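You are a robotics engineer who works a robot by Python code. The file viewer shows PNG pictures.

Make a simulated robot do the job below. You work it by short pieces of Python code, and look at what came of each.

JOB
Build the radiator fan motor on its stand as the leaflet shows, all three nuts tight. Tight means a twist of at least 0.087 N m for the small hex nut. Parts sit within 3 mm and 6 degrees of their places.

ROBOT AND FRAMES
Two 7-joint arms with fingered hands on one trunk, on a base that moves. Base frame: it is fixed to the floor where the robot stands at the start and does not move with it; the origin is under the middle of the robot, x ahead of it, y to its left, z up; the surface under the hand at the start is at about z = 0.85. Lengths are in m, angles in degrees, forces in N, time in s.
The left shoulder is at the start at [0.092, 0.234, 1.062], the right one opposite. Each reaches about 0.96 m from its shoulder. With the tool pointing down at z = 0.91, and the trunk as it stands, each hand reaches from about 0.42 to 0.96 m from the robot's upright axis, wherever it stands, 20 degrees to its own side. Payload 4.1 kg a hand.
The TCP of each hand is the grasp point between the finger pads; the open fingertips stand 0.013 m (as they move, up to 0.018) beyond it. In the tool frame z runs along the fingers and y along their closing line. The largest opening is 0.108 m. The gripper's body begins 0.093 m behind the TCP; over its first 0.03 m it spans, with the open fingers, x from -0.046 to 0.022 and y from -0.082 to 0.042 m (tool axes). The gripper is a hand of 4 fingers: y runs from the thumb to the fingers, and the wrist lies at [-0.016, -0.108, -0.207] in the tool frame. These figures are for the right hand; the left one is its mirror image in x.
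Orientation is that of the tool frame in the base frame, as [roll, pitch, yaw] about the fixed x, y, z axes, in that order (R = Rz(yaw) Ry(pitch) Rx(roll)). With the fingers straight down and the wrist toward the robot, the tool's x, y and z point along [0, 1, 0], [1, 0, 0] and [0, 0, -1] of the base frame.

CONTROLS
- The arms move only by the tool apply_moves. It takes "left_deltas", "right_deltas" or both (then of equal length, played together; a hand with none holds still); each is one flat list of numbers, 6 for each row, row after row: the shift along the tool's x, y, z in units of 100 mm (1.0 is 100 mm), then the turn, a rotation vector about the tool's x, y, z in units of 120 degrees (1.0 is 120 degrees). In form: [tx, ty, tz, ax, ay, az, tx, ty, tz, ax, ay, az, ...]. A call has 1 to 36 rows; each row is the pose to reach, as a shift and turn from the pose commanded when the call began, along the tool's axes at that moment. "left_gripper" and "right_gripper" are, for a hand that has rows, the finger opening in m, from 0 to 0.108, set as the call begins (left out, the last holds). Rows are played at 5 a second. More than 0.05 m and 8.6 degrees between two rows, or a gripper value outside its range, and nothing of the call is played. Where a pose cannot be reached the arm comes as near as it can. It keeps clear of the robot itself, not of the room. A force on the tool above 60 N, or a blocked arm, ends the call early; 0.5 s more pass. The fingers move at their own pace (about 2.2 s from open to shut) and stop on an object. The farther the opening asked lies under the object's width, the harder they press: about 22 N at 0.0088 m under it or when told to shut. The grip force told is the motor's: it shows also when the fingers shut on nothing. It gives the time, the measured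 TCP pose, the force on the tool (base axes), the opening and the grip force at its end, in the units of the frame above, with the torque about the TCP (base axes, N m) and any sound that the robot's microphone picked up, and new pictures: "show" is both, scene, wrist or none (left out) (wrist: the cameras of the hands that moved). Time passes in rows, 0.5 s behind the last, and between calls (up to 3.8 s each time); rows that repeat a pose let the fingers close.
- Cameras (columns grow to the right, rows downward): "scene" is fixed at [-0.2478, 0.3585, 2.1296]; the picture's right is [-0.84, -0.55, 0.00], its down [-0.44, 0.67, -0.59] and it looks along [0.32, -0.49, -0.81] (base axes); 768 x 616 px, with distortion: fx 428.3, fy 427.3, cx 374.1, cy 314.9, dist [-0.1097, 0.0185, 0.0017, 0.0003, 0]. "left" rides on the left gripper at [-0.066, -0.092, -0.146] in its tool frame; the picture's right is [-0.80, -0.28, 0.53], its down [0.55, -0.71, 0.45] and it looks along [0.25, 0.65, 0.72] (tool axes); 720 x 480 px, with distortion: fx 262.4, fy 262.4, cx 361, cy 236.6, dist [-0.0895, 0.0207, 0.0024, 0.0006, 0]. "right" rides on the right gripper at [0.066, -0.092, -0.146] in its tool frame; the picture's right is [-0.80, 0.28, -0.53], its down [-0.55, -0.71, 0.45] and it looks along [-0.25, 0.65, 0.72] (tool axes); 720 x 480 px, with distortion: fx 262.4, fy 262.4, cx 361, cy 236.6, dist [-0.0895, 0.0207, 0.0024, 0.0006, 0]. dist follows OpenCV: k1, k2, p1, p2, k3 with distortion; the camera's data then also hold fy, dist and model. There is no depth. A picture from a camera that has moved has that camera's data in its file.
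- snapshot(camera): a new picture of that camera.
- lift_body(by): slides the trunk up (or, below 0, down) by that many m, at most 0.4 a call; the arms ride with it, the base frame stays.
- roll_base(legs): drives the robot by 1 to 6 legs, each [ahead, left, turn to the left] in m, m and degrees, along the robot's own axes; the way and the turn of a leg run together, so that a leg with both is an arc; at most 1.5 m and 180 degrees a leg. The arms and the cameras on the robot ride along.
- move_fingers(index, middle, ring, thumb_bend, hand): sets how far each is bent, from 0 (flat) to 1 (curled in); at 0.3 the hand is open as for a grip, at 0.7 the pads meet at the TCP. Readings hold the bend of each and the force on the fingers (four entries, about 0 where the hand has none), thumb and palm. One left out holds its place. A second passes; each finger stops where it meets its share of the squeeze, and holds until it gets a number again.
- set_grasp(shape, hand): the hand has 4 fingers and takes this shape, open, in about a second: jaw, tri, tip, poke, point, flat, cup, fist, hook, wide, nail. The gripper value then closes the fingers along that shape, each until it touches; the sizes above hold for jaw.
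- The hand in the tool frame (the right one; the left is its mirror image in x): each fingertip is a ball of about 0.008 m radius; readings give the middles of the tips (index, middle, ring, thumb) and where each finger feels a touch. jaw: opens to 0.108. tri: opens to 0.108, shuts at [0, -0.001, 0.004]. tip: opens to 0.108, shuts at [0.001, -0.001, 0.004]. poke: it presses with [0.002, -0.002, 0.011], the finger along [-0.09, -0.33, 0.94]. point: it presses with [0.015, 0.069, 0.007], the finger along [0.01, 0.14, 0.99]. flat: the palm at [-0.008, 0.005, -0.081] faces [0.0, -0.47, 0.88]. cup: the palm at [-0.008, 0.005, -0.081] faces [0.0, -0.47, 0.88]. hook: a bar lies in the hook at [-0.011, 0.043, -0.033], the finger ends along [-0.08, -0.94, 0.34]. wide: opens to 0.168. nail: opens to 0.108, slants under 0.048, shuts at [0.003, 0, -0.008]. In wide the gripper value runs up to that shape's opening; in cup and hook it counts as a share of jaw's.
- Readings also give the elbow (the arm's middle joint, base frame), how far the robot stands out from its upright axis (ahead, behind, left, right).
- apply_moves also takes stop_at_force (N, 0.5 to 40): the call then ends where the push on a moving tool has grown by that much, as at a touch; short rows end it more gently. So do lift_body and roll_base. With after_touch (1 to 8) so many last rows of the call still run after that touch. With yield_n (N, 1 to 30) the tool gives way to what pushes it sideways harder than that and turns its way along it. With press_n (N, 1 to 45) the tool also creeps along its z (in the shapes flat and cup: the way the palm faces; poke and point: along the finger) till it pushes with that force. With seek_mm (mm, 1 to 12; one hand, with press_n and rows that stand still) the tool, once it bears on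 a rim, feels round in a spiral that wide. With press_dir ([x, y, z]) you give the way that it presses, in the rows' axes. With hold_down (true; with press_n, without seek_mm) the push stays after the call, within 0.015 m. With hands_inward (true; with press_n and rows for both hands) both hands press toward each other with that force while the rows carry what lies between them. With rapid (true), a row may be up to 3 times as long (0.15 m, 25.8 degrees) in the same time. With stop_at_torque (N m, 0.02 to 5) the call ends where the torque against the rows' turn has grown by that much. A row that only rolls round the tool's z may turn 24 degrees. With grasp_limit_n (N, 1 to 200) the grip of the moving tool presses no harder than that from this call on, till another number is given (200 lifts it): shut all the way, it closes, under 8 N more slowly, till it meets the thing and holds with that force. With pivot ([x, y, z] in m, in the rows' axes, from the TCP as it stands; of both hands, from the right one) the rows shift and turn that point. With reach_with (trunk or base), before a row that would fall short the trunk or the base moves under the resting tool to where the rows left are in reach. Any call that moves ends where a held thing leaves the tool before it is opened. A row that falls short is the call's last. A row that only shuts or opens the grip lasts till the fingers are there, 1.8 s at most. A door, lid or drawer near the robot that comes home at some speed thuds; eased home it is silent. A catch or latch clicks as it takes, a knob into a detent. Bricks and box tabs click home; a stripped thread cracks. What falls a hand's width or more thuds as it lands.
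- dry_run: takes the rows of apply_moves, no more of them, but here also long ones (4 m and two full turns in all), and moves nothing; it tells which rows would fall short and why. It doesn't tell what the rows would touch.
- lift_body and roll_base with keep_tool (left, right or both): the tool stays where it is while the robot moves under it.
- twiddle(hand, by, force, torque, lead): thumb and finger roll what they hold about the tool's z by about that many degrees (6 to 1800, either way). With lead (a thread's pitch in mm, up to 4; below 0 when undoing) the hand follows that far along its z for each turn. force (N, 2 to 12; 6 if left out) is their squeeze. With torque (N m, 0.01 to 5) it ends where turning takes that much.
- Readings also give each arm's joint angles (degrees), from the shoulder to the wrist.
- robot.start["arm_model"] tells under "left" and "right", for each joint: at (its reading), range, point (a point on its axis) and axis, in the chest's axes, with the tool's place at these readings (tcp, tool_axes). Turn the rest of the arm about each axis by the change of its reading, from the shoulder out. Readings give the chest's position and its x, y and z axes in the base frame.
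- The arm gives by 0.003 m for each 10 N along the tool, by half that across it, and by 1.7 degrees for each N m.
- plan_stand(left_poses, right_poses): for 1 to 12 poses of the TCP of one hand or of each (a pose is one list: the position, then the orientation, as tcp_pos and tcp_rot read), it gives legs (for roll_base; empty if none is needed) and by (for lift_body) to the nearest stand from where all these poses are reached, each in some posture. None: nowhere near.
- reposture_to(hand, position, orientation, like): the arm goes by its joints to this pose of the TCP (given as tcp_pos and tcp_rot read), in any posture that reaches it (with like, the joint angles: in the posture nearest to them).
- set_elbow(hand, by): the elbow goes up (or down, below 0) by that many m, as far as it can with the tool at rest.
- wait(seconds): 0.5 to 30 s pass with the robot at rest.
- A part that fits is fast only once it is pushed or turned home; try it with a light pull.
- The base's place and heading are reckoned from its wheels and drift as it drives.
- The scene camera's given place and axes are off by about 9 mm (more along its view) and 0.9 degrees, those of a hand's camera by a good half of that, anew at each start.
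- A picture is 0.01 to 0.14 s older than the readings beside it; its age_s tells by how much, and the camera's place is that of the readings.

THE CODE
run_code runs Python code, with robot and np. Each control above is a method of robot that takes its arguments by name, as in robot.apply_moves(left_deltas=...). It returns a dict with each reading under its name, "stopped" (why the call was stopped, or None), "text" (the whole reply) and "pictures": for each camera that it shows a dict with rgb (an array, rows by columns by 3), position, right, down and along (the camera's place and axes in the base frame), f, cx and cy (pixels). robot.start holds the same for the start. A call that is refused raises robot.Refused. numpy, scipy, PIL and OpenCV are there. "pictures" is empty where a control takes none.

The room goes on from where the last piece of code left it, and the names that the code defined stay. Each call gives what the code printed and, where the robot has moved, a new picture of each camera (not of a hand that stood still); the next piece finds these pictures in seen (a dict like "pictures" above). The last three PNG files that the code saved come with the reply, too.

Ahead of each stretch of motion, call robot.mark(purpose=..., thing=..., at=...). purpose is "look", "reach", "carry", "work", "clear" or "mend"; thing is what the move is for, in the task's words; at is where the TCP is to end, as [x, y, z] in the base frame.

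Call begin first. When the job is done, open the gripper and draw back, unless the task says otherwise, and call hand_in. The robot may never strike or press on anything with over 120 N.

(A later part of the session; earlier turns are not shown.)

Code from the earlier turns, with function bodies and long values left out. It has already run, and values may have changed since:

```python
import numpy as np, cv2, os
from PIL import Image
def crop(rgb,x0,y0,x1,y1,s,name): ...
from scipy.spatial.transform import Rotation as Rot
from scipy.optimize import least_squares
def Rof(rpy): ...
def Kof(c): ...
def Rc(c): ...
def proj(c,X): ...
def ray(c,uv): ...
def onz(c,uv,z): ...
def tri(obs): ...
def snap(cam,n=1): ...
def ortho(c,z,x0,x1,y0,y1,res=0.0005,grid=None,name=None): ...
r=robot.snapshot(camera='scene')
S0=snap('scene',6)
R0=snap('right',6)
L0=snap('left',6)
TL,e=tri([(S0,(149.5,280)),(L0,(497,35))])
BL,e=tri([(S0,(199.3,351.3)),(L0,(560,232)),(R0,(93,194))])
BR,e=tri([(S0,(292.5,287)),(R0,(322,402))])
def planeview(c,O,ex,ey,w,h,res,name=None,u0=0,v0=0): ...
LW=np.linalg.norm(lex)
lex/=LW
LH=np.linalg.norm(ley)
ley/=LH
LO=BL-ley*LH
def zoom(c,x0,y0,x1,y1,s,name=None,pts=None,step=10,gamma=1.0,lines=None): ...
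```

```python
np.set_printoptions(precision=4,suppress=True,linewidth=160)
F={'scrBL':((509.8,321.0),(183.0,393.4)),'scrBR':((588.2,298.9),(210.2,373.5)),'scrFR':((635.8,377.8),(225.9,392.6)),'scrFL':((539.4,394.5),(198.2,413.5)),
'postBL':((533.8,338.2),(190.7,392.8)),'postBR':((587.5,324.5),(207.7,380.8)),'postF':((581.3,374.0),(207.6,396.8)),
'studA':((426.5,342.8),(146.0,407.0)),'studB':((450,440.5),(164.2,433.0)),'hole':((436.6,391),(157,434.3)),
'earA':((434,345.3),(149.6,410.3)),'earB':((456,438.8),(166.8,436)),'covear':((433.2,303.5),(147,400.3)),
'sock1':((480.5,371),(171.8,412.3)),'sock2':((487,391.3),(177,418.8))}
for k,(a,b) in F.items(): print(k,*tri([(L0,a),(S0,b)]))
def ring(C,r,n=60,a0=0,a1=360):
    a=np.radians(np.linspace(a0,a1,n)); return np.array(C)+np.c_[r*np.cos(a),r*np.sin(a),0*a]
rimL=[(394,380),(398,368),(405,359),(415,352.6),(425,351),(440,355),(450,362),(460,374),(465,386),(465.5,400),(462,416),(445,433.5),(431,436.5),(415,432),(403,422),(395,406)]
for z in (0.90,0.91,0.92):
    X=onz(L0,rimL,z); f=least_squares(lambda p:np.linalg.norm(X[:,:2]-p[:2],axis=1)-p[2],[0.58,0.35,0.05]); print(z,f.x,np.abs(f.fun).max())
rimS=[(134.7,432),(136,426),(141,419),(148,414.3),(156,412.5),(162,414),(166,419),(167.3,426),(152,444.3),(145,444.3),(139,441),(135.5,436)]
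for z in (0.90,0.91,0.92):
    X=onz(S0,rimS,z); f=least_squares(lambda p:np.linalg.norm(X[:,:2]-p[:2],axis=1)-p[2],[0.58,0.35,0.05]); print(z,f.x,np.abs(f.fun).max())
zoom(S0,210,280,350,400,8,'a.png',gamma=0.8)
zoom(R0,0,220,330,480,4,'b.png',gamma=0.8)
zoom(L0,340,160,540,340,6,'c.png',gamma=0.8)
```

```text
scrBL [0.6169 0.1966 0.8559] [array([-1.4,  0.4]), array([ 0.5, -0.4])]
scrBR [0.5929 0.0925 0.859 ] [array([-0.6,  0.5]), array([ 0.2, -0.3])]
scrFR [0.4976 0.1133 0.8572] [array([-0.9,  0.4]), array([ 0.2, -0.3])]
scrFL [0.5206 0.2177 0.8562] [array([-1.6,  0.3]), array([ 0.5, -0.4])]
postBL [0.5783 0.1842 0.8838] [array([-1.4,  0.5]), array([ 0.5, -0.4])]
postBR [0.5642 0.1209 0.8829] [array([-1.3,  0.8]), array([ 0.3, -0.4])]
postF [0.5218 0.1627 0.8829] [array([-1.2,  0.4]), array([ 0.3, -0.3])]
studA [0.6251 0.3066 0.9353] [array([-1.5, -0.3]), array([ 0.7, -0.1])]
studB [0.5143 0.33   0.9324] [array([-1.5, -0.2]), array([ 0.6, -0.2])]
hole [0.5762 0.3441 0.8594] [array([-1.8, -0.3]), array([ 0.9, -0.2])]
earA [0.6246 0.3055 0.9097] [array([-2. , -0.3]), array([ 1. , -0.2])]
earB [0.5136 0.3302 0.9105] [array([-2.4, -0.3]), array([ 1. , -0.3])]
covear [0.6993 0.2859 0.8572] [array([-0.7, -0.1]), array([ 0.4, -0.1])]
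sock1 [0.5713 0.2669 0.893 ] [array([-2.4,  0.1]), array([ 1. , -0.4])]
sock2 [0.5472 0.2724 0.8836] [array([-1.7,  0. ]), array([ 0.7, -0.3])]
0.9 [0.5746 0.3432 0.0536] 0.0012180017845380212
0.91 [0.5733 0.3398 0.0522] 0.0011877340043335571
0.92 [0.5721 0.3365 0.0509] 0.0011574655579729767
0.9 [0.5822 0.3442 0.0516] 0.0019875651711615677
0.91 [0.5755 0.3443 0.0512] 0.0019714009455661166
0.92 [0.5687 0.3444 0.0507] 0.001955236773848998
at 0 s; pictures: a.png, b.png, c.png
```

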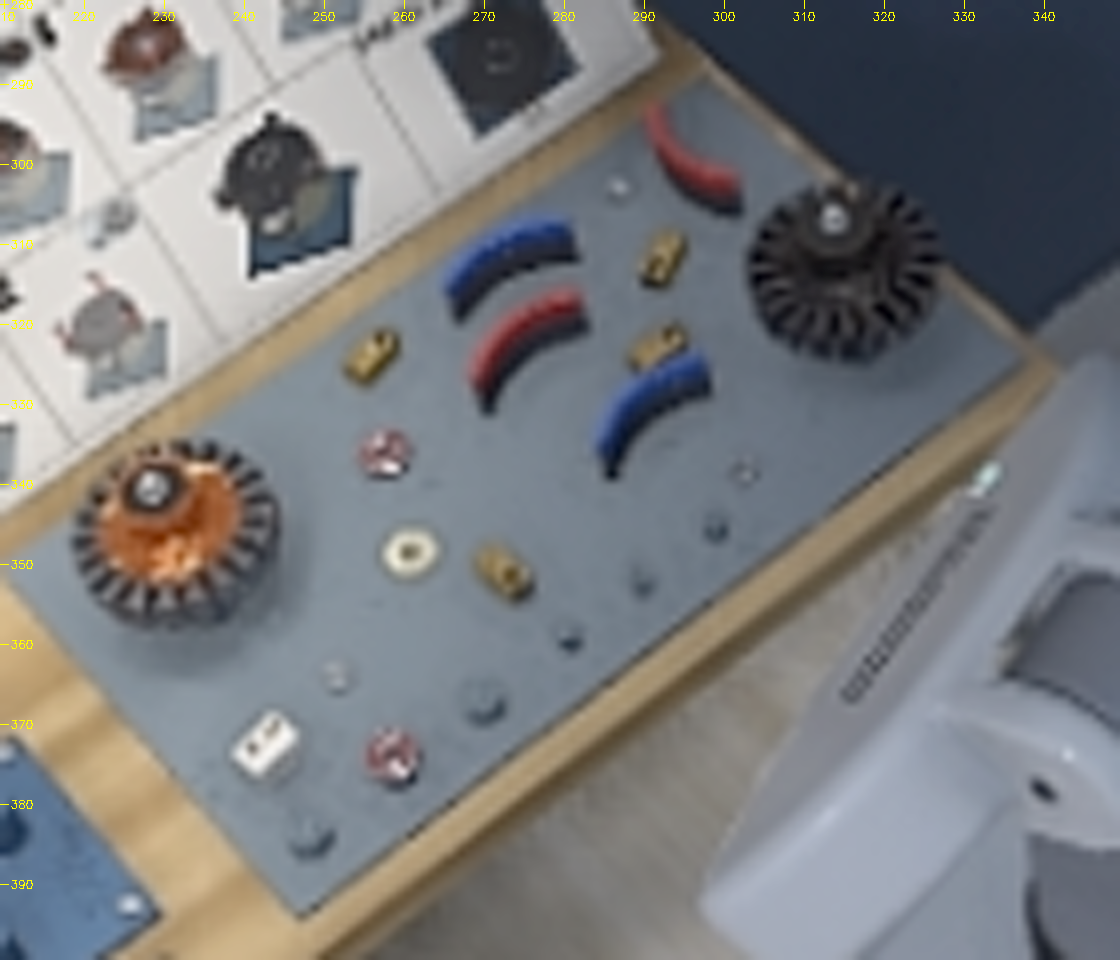

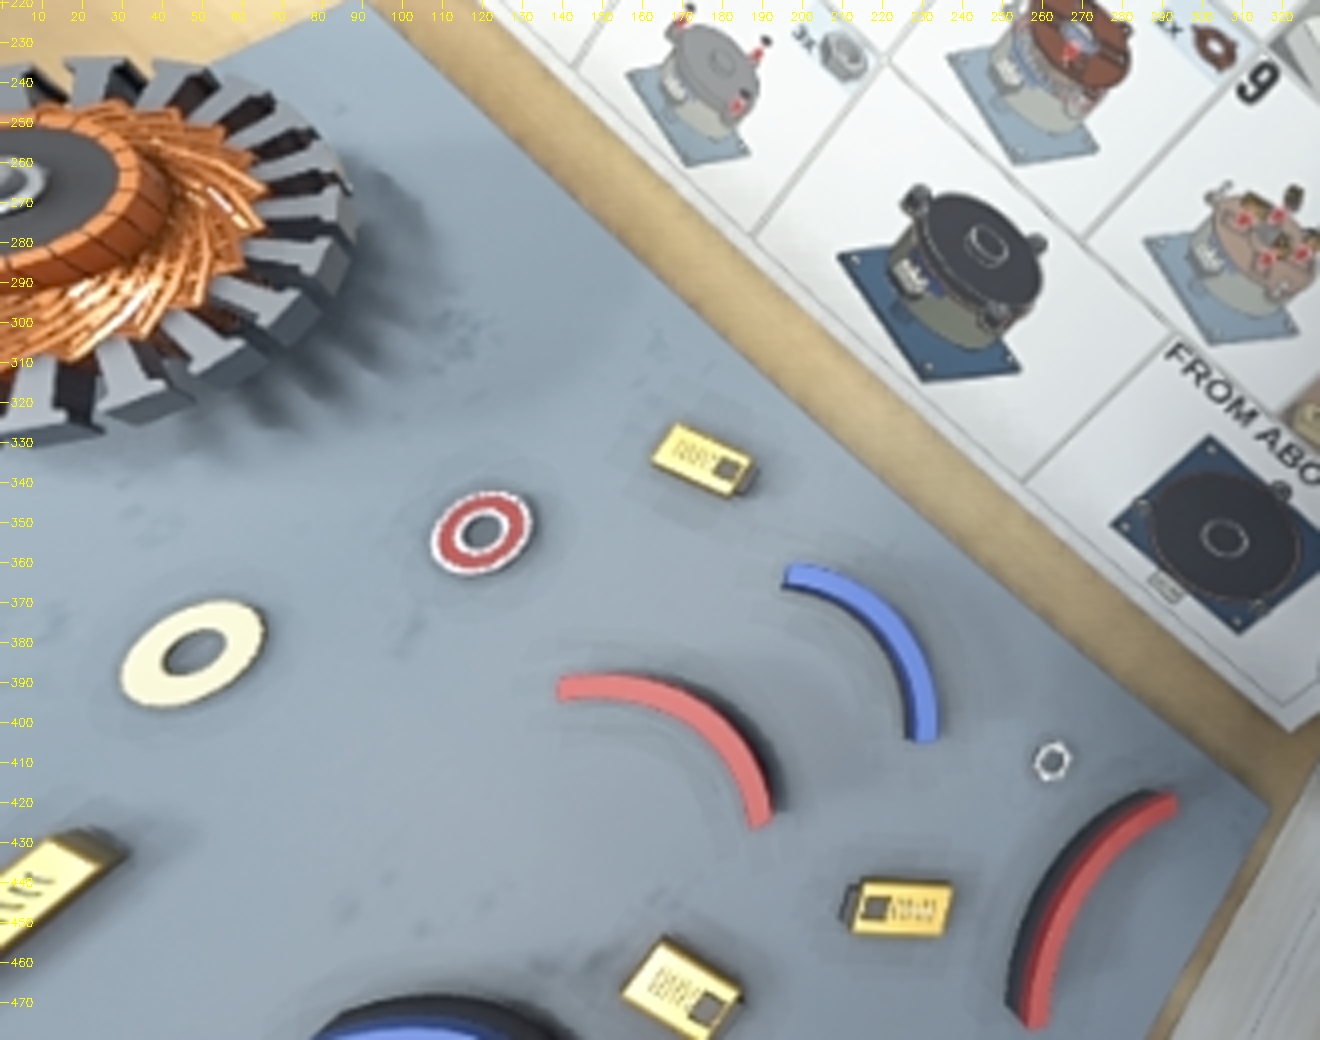

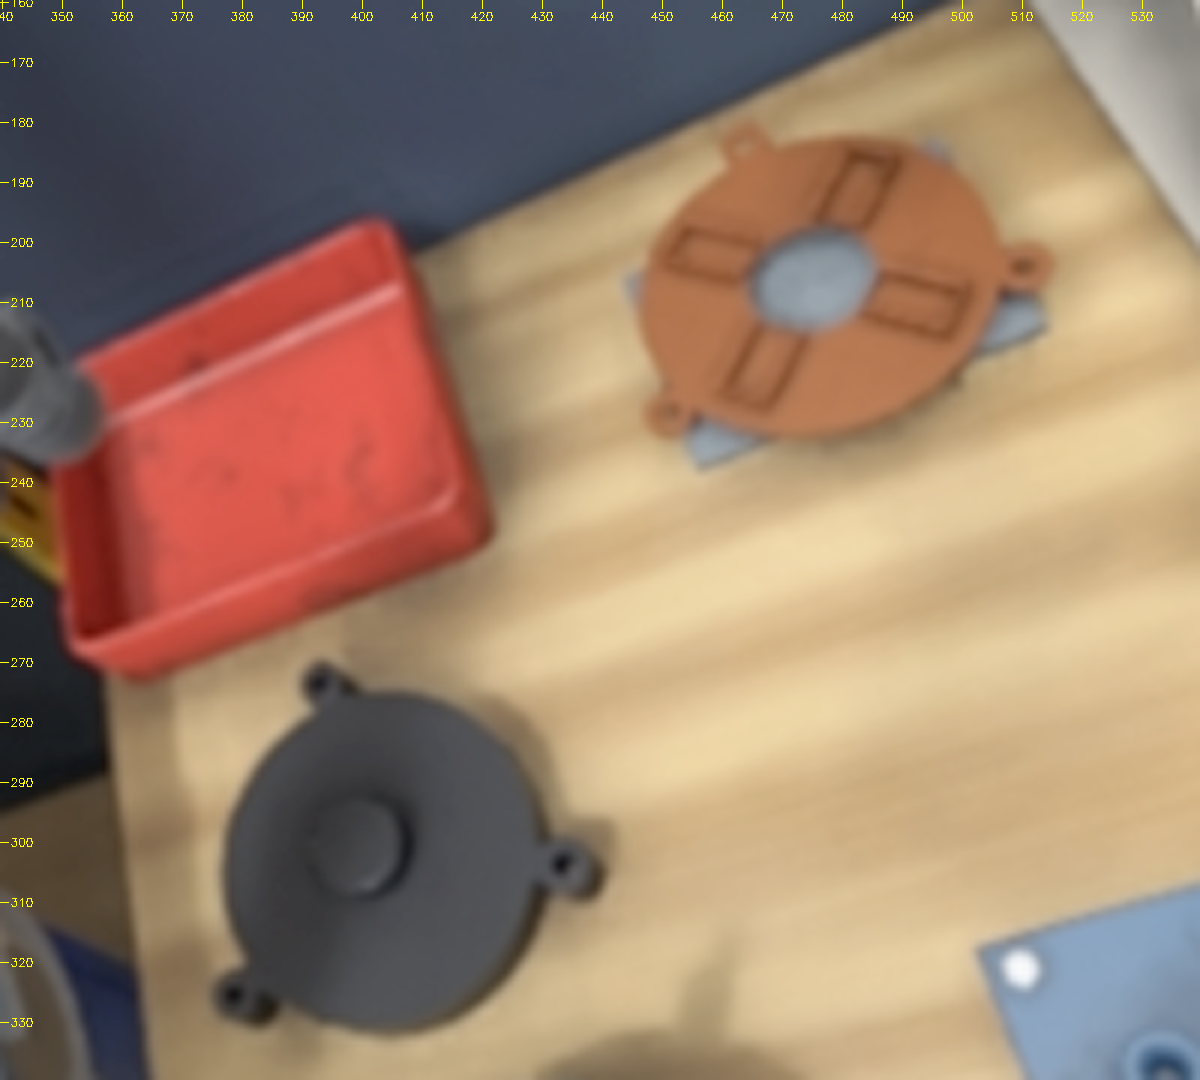

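```python
print('shelf foot',onz(S0,(208,530),0.0))
for uv in [(120,447),(250,427),(365,413),(10,10),(130,85),(245,168)]:
    d=ray(L0,uv)[0]; print(uv,np.degrees(np.arctan2(d[1],d[0])),d)
for uv in [(5,405),(90,465),(200,525),(3,335),(95,415)]:
    d=ray(S0,uv)[0]; print(uv,np.degrees(np.arctan2(d[1],d[0])),d)
def isect(p,a,q,b):
    u=np.array([np.cos(a),np.sin(a)]);v=np.array([np.cos(b),np.sin(b)]);t=np.linalg.solve(np.c_[u,-v],q[:2]-p[:2]);return p[:2]+t[0]*u
az=lambda c,uv:np.arctan2(*ray(c,uv)[0][1::-1])
print('front post',isect(L0['position'],az(L0,(250,427)),S0['position'],az(S0,(90,465))))
print('back post',isect(L0['position'],az(L0,(130,85)),S0['position'],az(S0,(50,378))))
for h,c in (('left',L0),('right',R0)):
    p=np.array(robot.start[h+'_tcp_pos']);R=Rof(robot.start[h+'_tcp_rot'])
    print(h,robot.start[h+'_tcp_pos'],robot.start[h+'_tcp_rot'],(c['position']-p)@R,(R.T@Rc(c)).T)
import inspect
print([m for m in dir(robot) if not m.startswith('_')])
zoom(S0,0,300,260,616,3,'a.png',step=20)
```

```text
shelf foot [0.5724 0.5176 0.    ]
(120, 447) 78.41007000345854 [ 0.1887  0.9202 -0.3429]
(250, 427) 77.1316087398065 [ 0.1755  0.7682 -0.6157]
(365, 413) 76.15530248485861 [ 0.1252  0.5079 -0.8523]
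(10, 10) 27.264940852072804 [0.8626 0.4446 0.2414]
(130, 85) 26.027748209094746 [0.8974 0.4382 0.051 ]
(245, 168) 25.611878184924496 [ 0.8553  0.41   -0.3167]
(5, 405) 10.059325595959434 [ 0.7257  0.1287 -0.6759]
(90, 465) 11.059227313988675 [ 0.5857  0.1145 -0.8024]
(200, 525) 10.79274695056392 [ 0.3762  0.0717 -0.9238]
(3, 335) 3.1206510083984833 [ 0.7934  0.0433 -0.6071]
(95, 415) 3.664595625017166 [ 0.638   0.0409 -0.769 ]
front post [0.5948 0.5232]
back post [0.9856 0.4345]
left [0.6162, 0.2726, 1.1575] [-179.9, -0.1, 90.0] [-0.0638 -0.0936 -0.1448] [[-0.7987 -0.2828  0.5311]
 [ 0.5482 -0.7058  0.4487]
 [ 0.248   0.6496  0.7187]]
right [0.6415, -0.2553, 1.1069] [-179.9, 0.0, 90.0] [ 0.0639 -0.0926 -0.1464] [[-0.7969  0.284  -0.5332]
 [-0.5504 -0.7052  0.447 ]
 [-0.249   0.6497  0.7183]]
['Refused', 'start']
at 0 s; pictures: a.png
```

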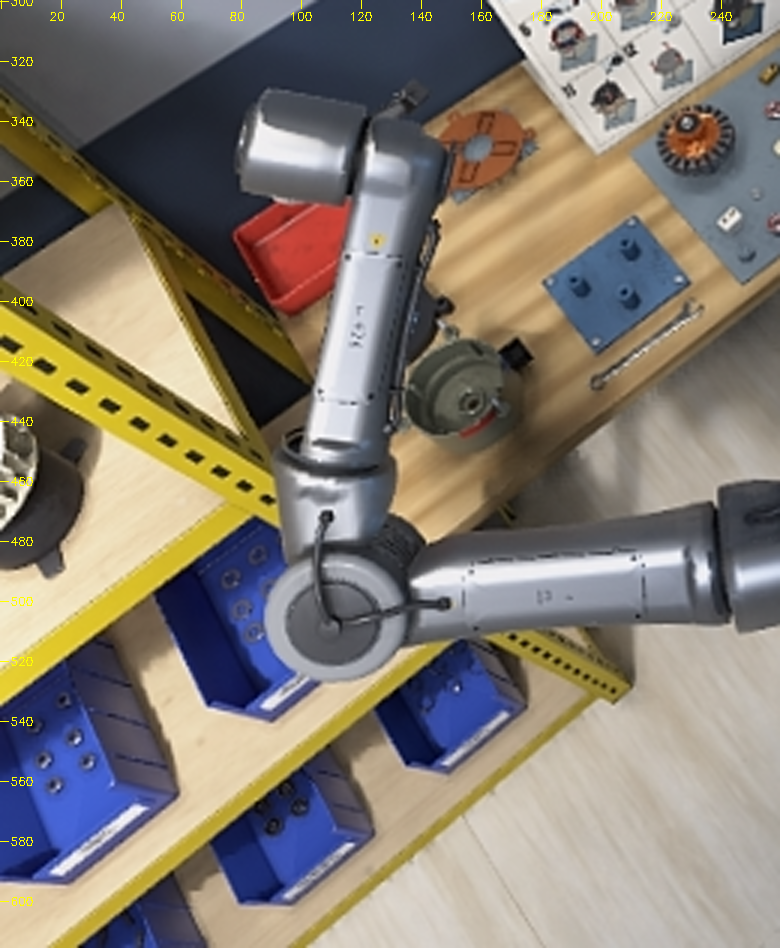

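```python
from scipy.spatial.transform import Slerp
from scipy.interpolate import CubicSpline, PchipInterpolator
ST={k:v for k,v in robot.start.items()}
def meas(h,r=None):
    r=r or ST
    return np.array(r[h+'_tcp_pos'],float),Rof(r[h+'_tcp_rot'])
def Rdown(a,tx=0,ty=0):
    # fingers down, tool y at heading a (deg); then tilts about tool x, tool y
    return Rof([180,0,90+a])@Rot.from_rotvec(np.radians([tx,ty,0])).as_matrix()
CMD={h:meas(h) for h in ('left','right')}
LOG=[]
def upd(r):
    for k,v in r.items():
        if k!='pictures': ST[k]=v
    LOG.append({k:v for k,v in r.items() if k!='pictures'})
    return r
def rep(r,hs=('left','right'),full=False):
    print('t',r.get('time_s'),'stopped:',r.get('stopped'))
    for l in r['text'].split('\n'):
        key=l.split(':')[0]
        if key not in r: print('  >',l)
        elif not key.startswith(('left_','right_')) and key not in ('time_s','trunk travel left (down, up)','robot x, y, heading','stands out','chest position','chest axes','stopped'): print('  >',l)
    for h in hs:
        print(h,r[h+'_tcp_pos'],r[h+'_tcp_rot'],'F',r[h+'_force'],'T',r[h+'_wrist_torque'],'open',r[h+'_opening'],'grip',r[h+'_gripper_force'])
        if full: print('   tips',r[h+'_fingertips'],'ff',r[h+'_finger forces'],'bend',r[h+'_bend'],'\n   q',r[h+'_joint angles'],'elbow',r[h+'_elbow'])
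def pathposes(P0,wps,vmax=0.03,wmax=7.0,n=None,ease=True):
    ps=[P0[0]]+[np.array(w[0],float) for w in wps]; Rs=[P0[1]]+[w[1] for w in wps]
    d=[max(np.linalg.norm(ps[i+1]-ps[i])/vmax,np.degrees(Rot.from_matrix(Rs[i].T@Rs[i+1]).magnitude())/wmax,1e-3) for i in range(len(wps))]
    s=np.r_[0,np.cumsum(d)]
    rv=[Rot.from_matrix(Rs[0].T@R).as_rotvec() for R in Rs]
    fp=PchipInterpolator(s,np.array(ps)); sl=Slerp(s,Rot.from_matrix(np.array(Rs)))
    N=n or max(1,int(np.ceil(s[-1]*(1.2 if ease and s[-1]>2 else 1))))
    while True:
        t=np.arange(1,N+1)/N
        if ease and N>3: t=0.6*t+0.4*(3*t*t-2*t**3)
        t=np.clip(t*s[-1],0,s[-1])
        out=[(fp(x),sl(x).as_matrix()) for x in t]
        al=[P0]+out
        ok=all(np.linalg.norm(al[i+1][0]-al[i][0])<0.048 and np.degrees(Rot.from_matrix(al[i][1].T@al[i+1][1]).magnitude())<8.4 for i in range(N))
        if ok or n: return out
        N+=1
def torows(P0,poses):
    rows=[]
    for p,R in poses:
        rows+=list((P0[1].T@(p-P0[0]))/0.1)+list(np.degrees(Rot.from_matrix(P0[1].T@R).as_rotvec())/120)
    return [float(x) for x in rows]
def dry(h,wps):
    r=robot.dry_run(**{h+'_deltas':torows(CMD[h],[(np.array(p,float),R) for p,R in wps])}); print(r['text']); return r
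def go(left=None,right=None,lg=None,rg=None,vmax=0.03,wmax=7.0,hold=0,quiet=False,full=False,ease=True,**kw):
    W={h:w for h,w in (('left',left),('right',right)) if w is not None}
    N=max(len(pathposes(CMD[h],w,vmax,wmax,ease=ease)) for h,w in W.items())
    PP={h:pathposes(CMD[h],w,vmax,wmax,n=N,ease=ease) for h,w in W.items()}
    a={h+'_deltas':torows(CMD[h],PP[h]+[PP[h][-1]]*hold) for h in W}
    if lg is not None:a['left_gripper']=lg
    if rg is not None:a['right_gripper']=rg
    r=upd(robot.apply_moves(**a,**kw))
    for h in W:
        CMD[h]=PP[h][-1]
        if r['stopped'] or 'press_n' in kw or 'yield_n' in kw: CMD[h]=meas(h)
    if not quiet:
        rep(r,tuple(W),full)
        for h in W: print('   meas-cmd mm',(meas(h)[0]-CMD[h][0])*1000,'deg',np.degrees(Rot.from_matrix(meas(h)[1]@CMD[h][1].T).as_rotvec()))
    return r
V={}
def view(name,cam,n=4):
    c=snap(cam,n); c['cam']=cam
    if cam!='scene': c['tcp']=meas(cam); c['tips']=np.array(ST[cam+'_fingertips'])
    V[name]=c; return c
for nm,c,cam in (('S0',S0,'scene'),('L0',L0,'left'),('R0',R0,'right')):
    c['cam']=cam
    if cam!='scene': c['tcp']=meas(cam); c['tips']=np.array(ST[cam+'_fingertips'])
    V[nm]=c
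dry('left',[((0.574,0.34,1.02),Rdown(37)),((0.574,0.34,0.90),Rdown(37)),((0.574,0.34,0.97),Rdown(37)),((0.557,0.155,0.97),Rdown(-53)),((0.557,0.155,0.92),Rdown(-53))])
dry('right',[((0.53,-0.12,1.05),Rdown(20)),((0.5,0.025,0.95),Rdown(60)),((0.5,0.025,0.865),Rdown(77)),((0.49,0.17,0.92),Rdown(77))])
dry('right',[((0.53,-0.12,1.05),Rdown(20)),((0.5,0.025,0.95),Rdown(0)),((0.5,0.025,0.865),Rdown(-12)),((0.49,0.17,0.92),Rdown(-12))])
```

```text
every row is in reach
left fingertips at the last pose, as now bent (base frame): [[0.586, 0.101, 0.917], [0.602, 0.111, 0.917], [0.616, 0.122, 0.921], [0.526, 0.208, 0.919]]
right hand would fall short: row 3, 4 (row 3: joint 7 at its end (1 is at the shoulder); short by 0.036 m and 7.0 degrees; another posture of the arm reaches the last pose; with reach_with the robot looks for a place from which the rows are in reach)
right fingertips at the last pose, as now bent (base frame): [[0.493, 0.231, 0.917], [0.512, 0.228, 0.917], [0.529, 0.224, 0.921], [0.481, 0.108, 0.919]]
every row is in reach
right fingertips at the last pose, as now bent (base frame): [[0.55, 0.166, 0.917], [0.547, 0.147, 0.917], [0.543, 0.129, 0.921], [0.427, 0.175, 0.919]]
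at 0 s; pictures: scene
```

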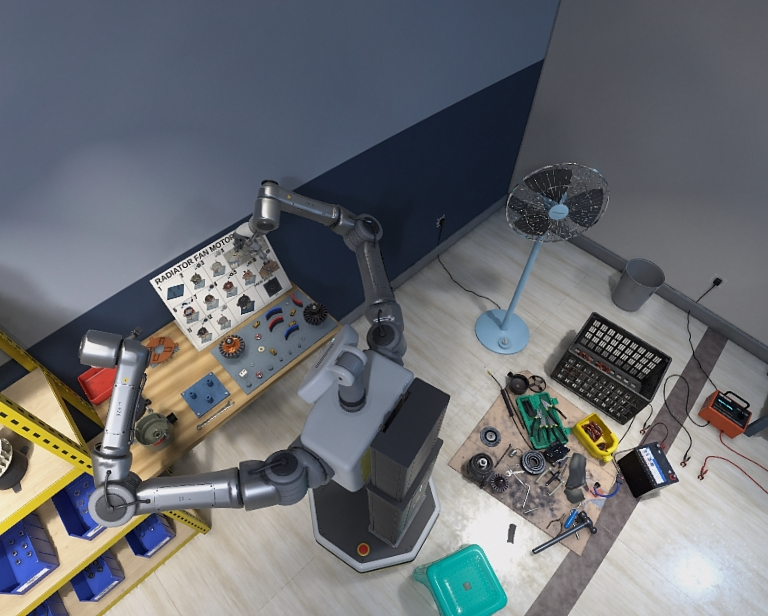

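```python
AM=robot.start['arm_model']
def chest(r=None):
    r=r or ST; return np.array(r['chest position']),np.array(r['chest axes']).T
def fk(h,q,ch=None,pts=False):
    m=AM[h]; cp,cR=ch or chest()
    R=np.eye(3);t=np.zeros(3);J=[];A=[]
    for i in range(7):
        a=np.array(m['axis'][i]);a/=np.linalg.norm(a);p=np.array(m['point'][i])
        J.append(cp+cR@(R@p+t));A.append(cR@R@a)
        Ri=Rot.from_rotvec(a*np.radians(q[i]-m['at'][i])).as_matrix()
        t=R@(p-Ri@p)+t;R=R@Ri
    P=cp+cR@(R@np.array(m['tcp'])+t);RR=cR@R@np.array(m['tool_axes']).T
    return (P,RR,np.array(J),np.array(A)) if pts else (P,RR)
def ik(h,p,R,q0,ch=None,w=0.0005):
    rg=np.array(AM[h]['range']);q0=np.clip(np.array(q0,float),rg[:,0]+1.01,rg[:,1]-1.01)
    def f(q):
        P,RR=fk(h,q,ch);return np.r_[(P-p)*1000,np.degrees(Rot.from_matrix(RR@R.T).as_rotvec())*2,(q-q0)*w*10]
    s=least_squares(f,q0,bounds=(rg[:,0]+1,rg[:,1]-1));return s.x,np.linalg.norm(s.fun[:6])
for h in ('left','right'):
    print(fk(h,ST[h+'_joint angles'])[0],ST[h+'_tcp_pos'])
qL=np.array(ST['left_joint angles']);qR=np.array(ST['right_joint angles']);qR2=qR.copy();qR2[4]+=180;qR2[5]*=-1;qR2[6]+=180
for nm,h,q0 in (('L','left',qL),('R','right',qR),('Rflip','right',qR2)):
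  for p in [(0.555,0.155,0.92),(0.5,0.02,0.865),(0.53,-0.25,0.865)]:
    if h=='left' and p[1]<-0.1: continue
    print(nm,p)
    for seq in ([0,30,60,90,120],[0,-30,-60,-90,-120]):
        q=q0
        for a in seq:
            q,e=ik(h,np.array(p),Rdown(a),q); print('  ',a,np.round(q),round(e,1),np.round(fk(h,q,pts=True)[2][3],2))
```

```text
[0.6122 0.2726 1.1608] [0.6162, 0.2726, 1.1575]
[ 0.6368 -0.2557  1.1108] [0.6415, -0.2553, 1.1069]
L (0.555, 0.155, 0.92)
   0 [  62.   54.  -45.  138.   54. -105.   82.] 0.0 [0.38 0.48 0.99]
   30 [  78.   55.  -63.  136.   64. -114.  120.] 0.0 [0.41 0.45 1.07]
   60 [  95.   52.  -80.  129.   84. -114.  153.] 0.0 [0.42 0.41 1.16]
   90 [ 123.   43. -112.  116.  112.  -92.  171.] 0.0 [0.39 0.31 1.3 ]
   120 [ 137.   26. -137.  100.  145.  -80.  171.] 0.0 [0.36 0.19 1.34]
   0 [  62.   54.  -45.  138.   54. -105.   82.] 0.0 [0.38 0.48 0.99]
   -30 [ 56.  59. -37. 136.  64. -86.  50.] 0.0 [0.35 0.51 0.98]
   -60 [ 53.  59. -30. 128.  84. -79.  13.] 0.0 [0.34 0.51 0.97]
   -90 [ 55.  53. -26. 117. 102. -88. -20.] 0.0 [0.37 0.49 0.97]
   -120 [  60.   47.  -26.  105.  114. -103.  -47.] 0.0 [0.4  0.45 0.97]
L (0.5, 0.02, 0.865)
   0 [  69.   35.  -64.  139.   46. -114.  102.] 0.0 [0.44 0.36 0.97]
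   30 [  89.   35.  -79.  134.   68. -114.  144.] 0.0 [0.47 0.32 1.09]
   60 [  98.   30.  -82.  124.   90. -114.  171.] 2.0 [0.47 0.27 1.14]
   90 [ 139.   13. -124.  109.  134.  -70.  171.] 0.0 [0.35 0.1  1.33]
   120 [ 141.    4. -135.   94.  163.  -74.  171.] 3.0 [0.33 0.05 1.31]
   0 [  69.   35.  -64.  139.   46. -114.  102.] 0.0 [0.44 0.36 0.97]
   -30 [ 65.  44. -60. 140.  48. -91.  72.] 0.0 [0.42 0.42 0.97]
   -60 [ 63.  49. -55. 136.  64. -73.  37.] 0.0 [0.4  0.45 0.98]
   -90 [ 63.  47. -48. 127.  88. -71.  -2.] 0.0 [0.41 0.44 0.97]
   -120 [ 65.  41. -44. 115. 107. -84. -36.] 0.0 [0.43 0.4  0.97]
R (0.555, 0.155, 0.92)
   0 [  91.   16.  -58.   89. -127.  103.  -98.] 0.0 [ 0.47 -0.19  1.08]
   30 [  87.   22.  -55.   93. -122.   86. -127.] 0.0 [ 0.48 -0.24  1.06]
   60 [  81.   23.  -51.   88. -109.   75. -164.] 0.0 [ 0.47 -0.26  1.03]
   90 [ 102.   34.  -83.   93.  -90.   42. -171.] 39.9 [ 0.46 -0.28  1.17]
   120 [ 134.    9. -135.   67. -152.  -61.  -98.] 0.0 [ 0.37 -0.08  1.29]
   0 [  91.   16.  -58.   89. -127.  103.  -98.] 0.0 [ 0.47 -0.19  1.08]
   -30 [  98.   10.  -63.   78. -122.  114.  -73.] 0.0 [ 0.46 -0.14  1.11]
   -60 [109.   5. -79.  60. -99. 114. -49.] 0.0 [ 0.44 -0.09  1.16]
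   -90 [ 116.   -2. -100.   42.  -71.  114.  -33.] 0.0 [ 0.41 -0.04  1.17]
   -120 [ 123.  -10. -145.   30.  -16.  114.  -22.] 0.0 [0.38 0.   1.17]
R (0.5, 0.02, 0.865)
   0 [  78.   31.  -56.  118. -129.  109.  -93.] 0.0 [ 0.46 -0.32  1.02]
   30 [  73.   39.  -53.  119. -122.   87. -123.] 0.0 [ 0.45 -0.37  1.01]
   60 [  68.   42.  -50.  112. -108.   73. -161.] 0.0 [ 0.43 -0.4   0.98]
   90 [ 113.   49. -110.  114.  -90.   20. -171.] 32.9 [ 0.41 -0.36  1.24]
   120 [ 137.   19. -145.   93. -143.  -52. -121.] 0.0 [ 0.37 -0.14  1.33]
   0 [  78.   31.  -56.  118. -129.  109.  -93.] 0.0 [ 0.46 -0.32  1.02]
   -30 [  91.   27.  -70.  108. -116.  114.  -58.] 0.0 [ 0.47 -0.26  1.09]
   -60 [ 99.  23. -81.  95. -98. 114. -31.] 0.0 [ 0.47 -0.22  1.13]
   -90 [102.  20. -87.  83. -82. 114. -10.] 0.0 [ 0.47 -0.2   1.14]
   -120 [100.  20. -89.  74. -68. 114.  13.] 0.0 [ 0.47 -0.2   1.13]
R (0.53, -0.25, 0.865)
   0 [  58.   76.  -44.  125. -117.   80. -118.] 0.0 [ 0.28 -0.57  1.06]
   30 [  50.   80.  -40.  118. -100.   61. -159.] 0.0 [ 0.25 -0.59  1.05]
   60 [ 130.   77. -146.  120.  -92.   11. -171.] 33.4 [ 0.26 -0.5   1.28]
   90 [ 130.   75. -146.  124. -115.    5. -171.] 67.6 [ 0.27 -0.49  1.29]
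   120 [ 119.   56. -146.   87. -163.  -72. -130.] 39.0 [ 0.37 -0.41  1.26]
   0 [  58.   76.  -44.  125. -117.   80. -118.] 0.0 [ 0.28 -0.57  1.06]
   -30 [  64.   67.  -47.  125. -123.  106.  -88.] 0.0 [ 0.34 -0.53  1.04]
   -60 [  80.   62.  -67.  117. -114.  114.  -55.] 0.0 [ 0.38 -0.49  1.1 ]
   -90 [ 91.  58. -84. 105. -97. 114. -28.] 0.0 [ 0.4  -0.45  1.14]
   -120 [ 93.  56. -90.  94. -81. 114.  -6.] 0.0 [ 0.41 -0.43  1.14]
Rflip (0.555, 0.155, 0.92)
   0 [  85.   13.  -63.  108.   50. -110.   99.] 0.0 [ 0.47 -0.19  1.03]
   30 [ 82.  20. -62. 112.  52. -92.  71.] 0.0 [ 0.47 -0.24  1.02]
   60 [ 79.  24. -57. 110.  64. -77.  38.] 0.0 [ 0.47 -0.27  1.01]
   90 [ 77.  21. -50. 101.  83. -76.  -1.] 0.0 [ 0.47 -0.26  1.  ]
   120 [ 79.  15. -44.  86.  99. -88. -36.] 0.0 [ 0.47 -0.21  1.  ]
   0 [  85.   13.  -63.  108.   50. -110.   99.] 0.0 [ 0.47 -0.19  1.03]
   -30 [  98.   12.  -73.   99.   69. -114.  132.] 0.0 [ 0.46 -0.15  1.11]
   -60 [ 109.    7.  -81.   85.   92. -114.  156.] 0.0 [ 0.44 -0.1   1.16]
   -90 [ 120.    0.  -95.   66.  119. -109.  171.] 0.0 [ 0.4  -0.04  1.2 ]
   -120 [ 128.  -15. -130.   36.  163. -112.  171.] 3.7 [0.34 0.04 1.18]
Rflip (0.5, 0.02, 0.865)
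   0 [  73.   30.  -66.  135.   47. -114.  105.] 0.0 [ 0.46 -0.32  0.98]
   30 [ 69.  39. -64. 137.  47. -92.  75.] 0.0 [ 0.44 -0.38  0.98]
   60 [ 67.  44. -59. 133.  61. -73.  41.] 0.0 [ 0.42 -0.41  0.98]
   90 [ 67.  43. -53. 125.  85. -69.   1.] 0.0 [ 0.43 -0.41  0.98]
   120 [ 68.  36. -48. 113. 105. -81. -34.] 0.0 [ 0.44 -0.37  0.97]
   0 [  73.   30.  -66.  135.   47. -114.  105.] 0.0 [ 0.46 -0.32  0.98]
   -30 [  91.   29.  -79.  130.   70. -114.  145.] 0.0 [ 0.47 -0.27  1.09]
   -60 [116.  24. -98. 119.  99. -94. 171.] 0.0 [ 0.44 -0.2   1.23]
   -90 [ 138.    9. -121.  103.  136.  -73.  171.] 0.0 [ 0.35 -0.07  1.31]
   -120 [ 140.    2. -132.   88.  163.  -78.  171.] 8.1 [ 0.33 -0.03  1.3 ]
Rflip (0.53, -0.25, 0.865)
   0 [  37.   59.  -29.  143.   47. -102.   67.] 0.0 [ 0.28 -0.53  0.91]
   30 [ 32.  62. -19. 139.  63. -85.  35.] 0.0 [ 0.25 -0.56  0.91]
   60 [ 32.  61. -13. 130.  85. -83.  -1.] 0.0 [ 0.26 -0.55  0.91]
   90 [ 38.  56. -12. 119. 102. -94. -31.] 0.0 [ 0.29 -0.53  0.91]
   120 [  45.   51.  -15.  109.  112. -109.  -55.] 0.0 [ 0.34 -0.5   0.92]
   0 [  37.   59.  -29.  143.   47. -102.   67.] 0.0 [ 0.28 -0.53  0.91]
   -30 [  54.   63.  -50.  143.   49. -114.  107.] 0.2 [ 0.33 -0.53  0.98]
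   -60 [  80.   64.  -76.  139.   71. -114.  148.] 0.0 [ 0.37 -0.5   1.1 ]
   -90 [ 128.   48. -133.  128.  103.  -75.  171.] 0.0 [ 0.37 -0.34  1.32]
   -120 [ 135.   32. -146.  113.  137.  -67.  171.] 0.9 [ 0.37 -0.23  1.34]
at 0 s; pictures: none, as the robot has not moved
```

```python
cp,cR=chest()
for dz in (0.12,0.22):
 print('dz',dz)
 ch=(cp+[0,0,dz],cR)
 for nm,h,q0,pl in (('L','left',qL,[(0.555,0.155,0.92),(0.83,0.124,0.865),(0.5,0.02,0.865)]),('R','right',qR,[(0.555,0.155,0.92),(0.5,0.02,0.865),(0.53,-0.25,0.865)])):
  for p in pl:
    print(nm,p)
    for seq in ([0,30,60,90],[-30,-60,-90]):
        q=q0
        for a in seq:
            q,e=ik(h,np.array(p),Rdown(a),q,ch); print('  ',a,np.round(q),round(e,1),np.round(fk(h,q,ch,pts=True)[2][3],2))
```

```text
dz 0.12
L (0.555, 0.155, 0.92)
   0 [ 48.  51. -54. 136.  34. -98.  80.] 0.0 [0.35 0.48 1.03]
   30 [  60.   48.  -67.  134.   41. -114.  116.] 0.0 [0.39 0.45 1.07]
   60 [  80.   47.  -83.  128.   67. -114.  156.] 0.0 [0.44 0.41 1.17]
   90 [  85.   44.  -83.  115.   89. -114.  171.] 17.1 [0.45 0.38 1.2 ]
   -30 [ 43.  56. -47. 134.  46. -77.  48.] 0.0 [0.32 0.51 1.03]
   -60 [ 45.  59. -42. 128.  71. -67.  10.] 0.0 [0.31 0.52 1.05]
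   -90 [ 48.  55. -38. 117.  94. -75. -28.] 0.0 [0.34 0.5  1.05]
L (0.83, 0.124, 0.865)
   0 [ 65.  30. -61.  71.  41. -66.  56.] 0.0 [0.44 0.34 1.06]
   30 [ 68.  23. -61.  63.  32. -83.  83.] 0.0 [0.45 0.28 1.05]
   60 [ 74.  11. -61.  41.  33. -93. 102.] 0.0 [0.46 0.19 1.07]
   90 [  88.    3. -110.   21.   89.  -86.  126.] 14.9 [0.46 0.12 1.13]
   -30 [ 65.  32. -55.  68.  59. -57.  15.] 0.0 [0.44 0.35 1.06]
   -60 [ 69.  26. -45.  49.  82. -64. -35.] 0.0 [0.46 0.31 1.08]
   -90 [ 79.  17. -40.  21.  91. -76. -79.] 15.0 [0.47 0.23 1.12]
L (0.5, 0.02, 0.865)
   0 [  53.   31.  -72.  133.   23. -108.   95.] 0.0 [0.4  0.36 0.98]
   30 [  74.   30.  -87.  129.   48. -114.  142.] 0.0 [0.46 0.32 1.09]
   60 [  83.   25.  -89.  121.   73. -114.  171.] 3.4 [0.47 0.27 1.14]
   90 [ 134.   -3. -135.  105.  138.  -54.  171.] 0.0 [0.35 0.01 1.37]
   -30 [ 48.  38. -66. 134.  28. -87.  64.] 0.0 [0.37 0.41 0.98]
   -60 [ 51.  45. -64. 131.  47. -66.  33.] 0.0 [0.37 0.45 1.02]
   -90 [ 55.  46. -60. 124.  76. -61.  -7.] 0.0 [0.38 0.44 1.04]
R (0.555, 0.155, 0.92)
   0 [  80.   13.  -63.   91. -139.   98.  -96.] 0.0 [ 0.47 -0.19  1.11]
   30 [  77.   20.  -62.   94. -131.   79. -124.] 0.0 [ 0.47 -0.25  1.11]
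   60 [  73.   23.  -60.   88. -115.   65. -164.] 0.0 [ 0.46 -0.27  1.09]
   90 [ 105.   28. -105.   91.  -90.   20. -171.] 33.2 [ 0.46 -0.24  1.29]
   -30 [  83.    5.  -63.   79. -138.  113.  -73.] 0.0 [ 0.46 -0.14  1.12]
   -60 [  94.   -0.  -75.   61. -116.  114.  -46.] 0.0 [ 0.45 -0.09  1.17]
   -90 [100.  -6. -87.  41. -93. 114. -28.] 0.0 [ 0.43 -0.04  1.19]
R (0.5, 0.02, 0.865)
   0 [  64.   29.  -62.  117. -144.  103.  -94.] 0.0 [ 0.44 -0.33  1.05]
   30 [  64.   38.  -63.  118. -136.   79. -121.] 0.0 [ 0.43 -0.38  1.07]
   60 [  63.   42.  -63.  110. -117.   59. -161.] 0.0 [ 0.42 -0.41  1.07]
   90 [ 120.   25. -134.  102. -140.  -15. -112.] 0.0 [ 0.43 -0.21  1.37]
   -30 [  75.   22.  -72.  107. -134.  114.  -60.] 0.0 [ 0.47 -0.27  1.1 ]
   -60 [  85.   18.  -82.   93. -114.  114.  -30.] 0.0 [ 0.47 -0.22  1.14]
   -90 [ 87.  15. -85.  80. -97. 114.  -8.] 0.0 [ 0.47 -0.19  1.15]
R (0.53, -0.25, 0.865)
   0 [  46.   71.  -49.  124. -133.   73. -115.] 0.0 [ 0.28 -0.56  1.11]
   30 [  43.   76.  -51.  116. -113.   50. -156.] 0.0 [ 0.25 -0.58  1.13]
   60 [ 117.   61. -146.  112. -158.   -9. -102.] 0.0 [ 0.36 -0.44  1.37]
   90 [ 114.   57. -146.  102. -163.  -33. -119.] 8.1 [ 0.38 -0.42  1.36]
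   -30 [  50.   62.  -51.  124. -139.  100.  -87.] 0.0 [ 0.32 -0.53  1.08]
   -60 [  61.   56.  -62.  116. -131.  114.  -57.] 0.0 [ 0.37 -0.48  1.1 ]
   -90 [  73.   52.  -77.  103. -112.  114.  -26.] 0.0 [ 0.41 -0.45  1.15]
dz 0.22
L (0.555, 0.155, 0.92)
   0 [ 39.  48. -61. 129.  20. -89.  78.] 0.0 [0.31 0.48 1.07]
   30 [  39.   36.  -59.  124.   16. -113.   99.] 0.0 [0.33 0.42 1.03]
   60 [  66.   42.  -84.  122.   51. -114.  152.] 0.0 [0.42 0.4  1.17]
   90 [  71.   39.  -82.  111.   73. -114.  171.] 14.6 [0.44 0.38 1.2 ]
   -30 [ 35.  53. -54. 128.  34. -68.  46.] 0.0 [0.29 0.51 1.08]
   -60 [ 40.  58. -54. 123.  61. -55.   8.] 0.0 [0.3  0.52 1.12]
   -90 [ 45.  54. -49. 113.  89. -64. -34.] 0.0 [0.33 0.5  1.13]
L (0.83, 0.124, 0.865)
   0 [ 60.  25. -64.  61.  36. -56.  57.] 0.0 [0.43 0.31 1.11]
   30 [ 62.  17. -64.  51.  27. -72.  84.] 0.0 [0.44 0.25 1.11]
   60 [  80.    2. -115.   21.   82.  -69.  107.] 0.2 [0.45 0.13 1.17]
   90 [  81.    1. -116.   21.   89.  -75.  131.] 24.7 [0.45 0.13 1.17]
   -30 [ 60.  26. -58.  58.  58. -47.  11.] 0.0 [0.43 0.32 1.12]
   -60 [ 71.  15. -46.  21.  89. -57. -55.] 0.2 [0.46 0.23 1.17]
   -90 [ 71.  15. -43.  21.  91. -65. -84.] 24.7 [0.46 0.23 1.17]
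L (0.5, 0.02, 0.865)
   0 [ 44.  30. -78. 123.  11. -97.  92.] 0.0 [0.35 0.37 1.03]
   30 [  55.   25.  -86.  119.   26. -114.  129.] 0.0 [0.4  0.32 1.07]
   60 [  70.   21.  -93.  113.   57. -114.  169.] 0.0 [0.45 0.27 1.15]
   90 [  69.   20.  -83.  100.   75. -114.  171.] 34.7 [0.45 0.26 1.14]
   -30 [ 39.  36. -71. 124.  16. -76.  61.] 0.0 [0.33 0.41 1.03]
   -60 [ 47.  44. -75. 123.  36. -54.  33.] 0.0 [0.35 0.45 1.09]
   -90 [ 56.  45. -76. 117.  69. -46. -10.] 0.0 [0.38 0.44 1.13]
R (0.555, 0.155, 0.92)
   0 [  70.   10.  -67.   88. -148.   93.  -96.] 0.0 [ 0.45 -0.2   1.14]
   30 [  70.   18.  -69.   91. -139.   71. -123.] 0.0 [ 0.45 -0.25  1.15]
   60 [  68.   21.  -68.   84. -119.   54. -164.] 0.0 [ 0.45 -0.27  1.15]
   90 [ 103.   19. -118.   85.  -90.    7. -171.] 28.8 [ 0.47 -0.19  1.35]
   -30 [  73.    2.  -67.   76. -147.  107.  -73.] 0.0 [ 0.44 -0.14  1.15]
   -60 [  79.   -5.  -69.   57. -136.  114.  -50.] 0.0 [ 0.43 -0.08  1.18]
   -90 [  85.  -12.  -73.   34. -119.  114.  -31.] 0.0 [ 0.41 -0.03  1.2 ]
R (0.5, 0.02, 0.865)
   0 [  55.   27.  -67.  112. -156.   95.  -96.] 0.0 [ 0.41 -0.33  1.08]
   30 [  58.   35.  -71.  112. -146.   70. -119.] 0.0 [ 0.41 -0.38  1.12]
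   60 [  63.   40.  -78.  104. -124.   45. -157.] 0.0 [ 0.42 -0.4   1.16]
   90 [ 106.   22. -133.   95. -139.  -11. -122.] 0.0 [ 0.47 -0.21  1.38]
   -30 [  57.   18.  -68.  104. -155.  114.  -71.] 0.0 [ 0.42 -0.27  1.08]
   -60 [  71.   14.  -80.   88. -130.  114.  -35.] 0.0 [ 0.45 -0.22  1.15]
   -90 [  74.   10.  -82.   74. -113.  114.  -12.] 0.0 [ 0.45 -0.19  1.16]
R (0.53, -0.25, 0.865)
   0 [  37.   65.  -53.  119. -146.   67. -115.] 0.0 [ 0.27 -0.55  1.15]
   30 [  41.   71.  -61.  110. -124.   40. -153.] 0.0 [ 0.26 -0.57  1.19]
   60 [  98.   58. -138.  102. -143.   -8. -124.] 0.0 [ 0.4  -0.45  1.38]
   90 [ 101.   49. -144.   94. -159.  -30. -126.] 0.0 [ 0.43 -0.4   1.38]
   -30 [  41.   57.  -55.  119. -151.   92.  -87.] 0.0 [ 0.3  -0.52  1.12]
   -60 [  42.   47.  -51.  112. -152.  114.  -67.] 0.0 [ 0.33 -0.47  1.09]
   -90 [  58.   46.  -69.   98. -127.  114.  -31.] 0.0 [ 0.39 -0.44  1.15]
at 0 s; pictures: none, as the robot has not moved
```

```python
robot.mark(purpose='reach',thing='motor housing',at=[0.574,0.34,0.90])
r=upd(robot.lift_body(by=0.10,keep_tool='both')); rep(r,full=True); print(r['chest position'])
r=upd(robot.set_grasp(shape='wide',hand='left')); rep(r,('left',),full=True)
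r=go(left=[((0.583,0.325,1.02),Rdown(28))],lg=0.14,full=True)
view('L1','left');view('S1','scene')
print((V['L1']['position']-V['L1']['tcp'][0])@V['L1']['tcp'][1])
```

```text
t 2.0 stopped: None
left [0.6164, 0.2725, 1.1572] [-179.9, -0.1, 90.0] F [0.4, -0.3, 0.0] T [0.01, 0.04, 0.02] open 0.1077 grip 0.0
   tips [[-0.0096, 0.0611, 0.0037], [0.01, 0.0619, 0.0044], [0.0283, 0.0621, 0.0004], [0.0074, -0.0612, 0.0017]] ff [0.1, 0.0, 0.0, 0.1, 0.0, 0.1] bend [0.3, 0.3, 0.3, 0.3] 
   q [70.3, 68.1, -32.8, 120.9, 73.0, -100.3, 60.6] elbow [0.3404, 0.525, 1.1817]
right [0.642, -0.2563, 1.1067] [-179.9, 0.0, 90.0] F [0.5, -0.5, 0.6] T [0.01, -0.01, -0.01] open 0.1079 grip 0.0
   tips [[0.0092, 0.0611, 0.0047], [-0.0107, 0.0617, 0.004], [-0.0283, 0.0621, 0.0001], [-0.0071, -0.0614, 0.0025]] ff [0.0, 0.0, 0.0, 0.0, 0.1, 0.0] bend [0.3, 0.3, 0.3, 0.3] 
   q [75.0, 68.9, -41.9, 98.5, -107.8, 88.3, -137.3] elbow [0.3413, -0.5213, 1.1999]
[0.0043, 0.0001, 1.1405]
t 2.9 stopped: None
left [0.6163, 0.2725, 1.1577] [-179.9, -0.1, 90.0] F [-0.5, -0.1, -0.2] T [-0.01, -0.03, -0.01] open 0.1641 grip 0.1
   tips [[-0.0092, 0.0899, -0.0167], [0.0099, 0.0894, -0.0167], [0.0284, 0.0892, -0.0205], [0.0101, -0.0897, -0.0166]] ff [0.0, 0.0, 0.0, 0.0, 0.1, 0.0] bend [0.13, 0.15, 0.12, 0.0] 
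   q [70.3, 68.0, -32.7, 120.8, 73.0, -100.3, 60.6] elbow [0.3404, 0.525, 1.1817]
t 5.4 stopped: None
  > left joints allow a turn about the tool's z of: [250.0, -80.0]
left [0.5826, 0.325, 1.0211] [-179.8, -0.1, 117.9] F [0.1, -0.6, -0.4] T [0.03, 0.01, -0.01] open 0.1392 grip 0.1
   tips [[-0.0095, 0.0787, -0.0054], [0.0108, 0.0783, -0.0057], [0.0282, 0.0792, -0.0106], [0.0094, -0.0765, -0.0061]] ff [0.1, 0.1, 0.1, 0.0, 0.0, 0.0] bend [0.22, 0.22, 0.2, 0.0] 
   q [55.4, 73.4, -42.7, 133.2, 56.4, -102.3, 91.3] elbow [0.2957, 0.5588, 1.1352]
   meas-cmd mm [-0.4  0.   1.1] deg [-0.0054  0.2235 -0.0998]
[-0.0653 -0.0915 -0.1448]
at 5 s; pictures: scene, left
```

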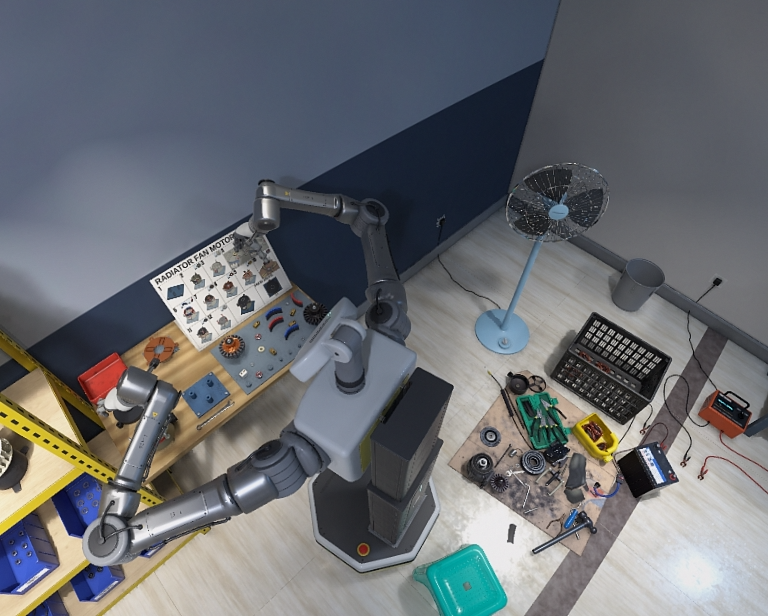

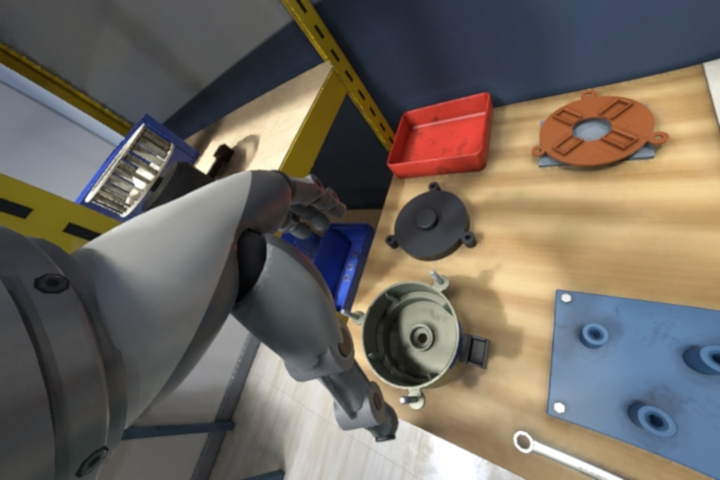

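```python
L1=V['L1']
zoom(L1,335,260,505,420,7,'a.png',gamma=0.8)
zoom(L1,505,280,720,460,5.5,'b.png',gamma=0.8)
zoom(L1,380,80,680,270,4.5,'c.png',gamma=0.7,step=20)
```

```text
at 5 s; pictures: a.png, b.png, c.png
```

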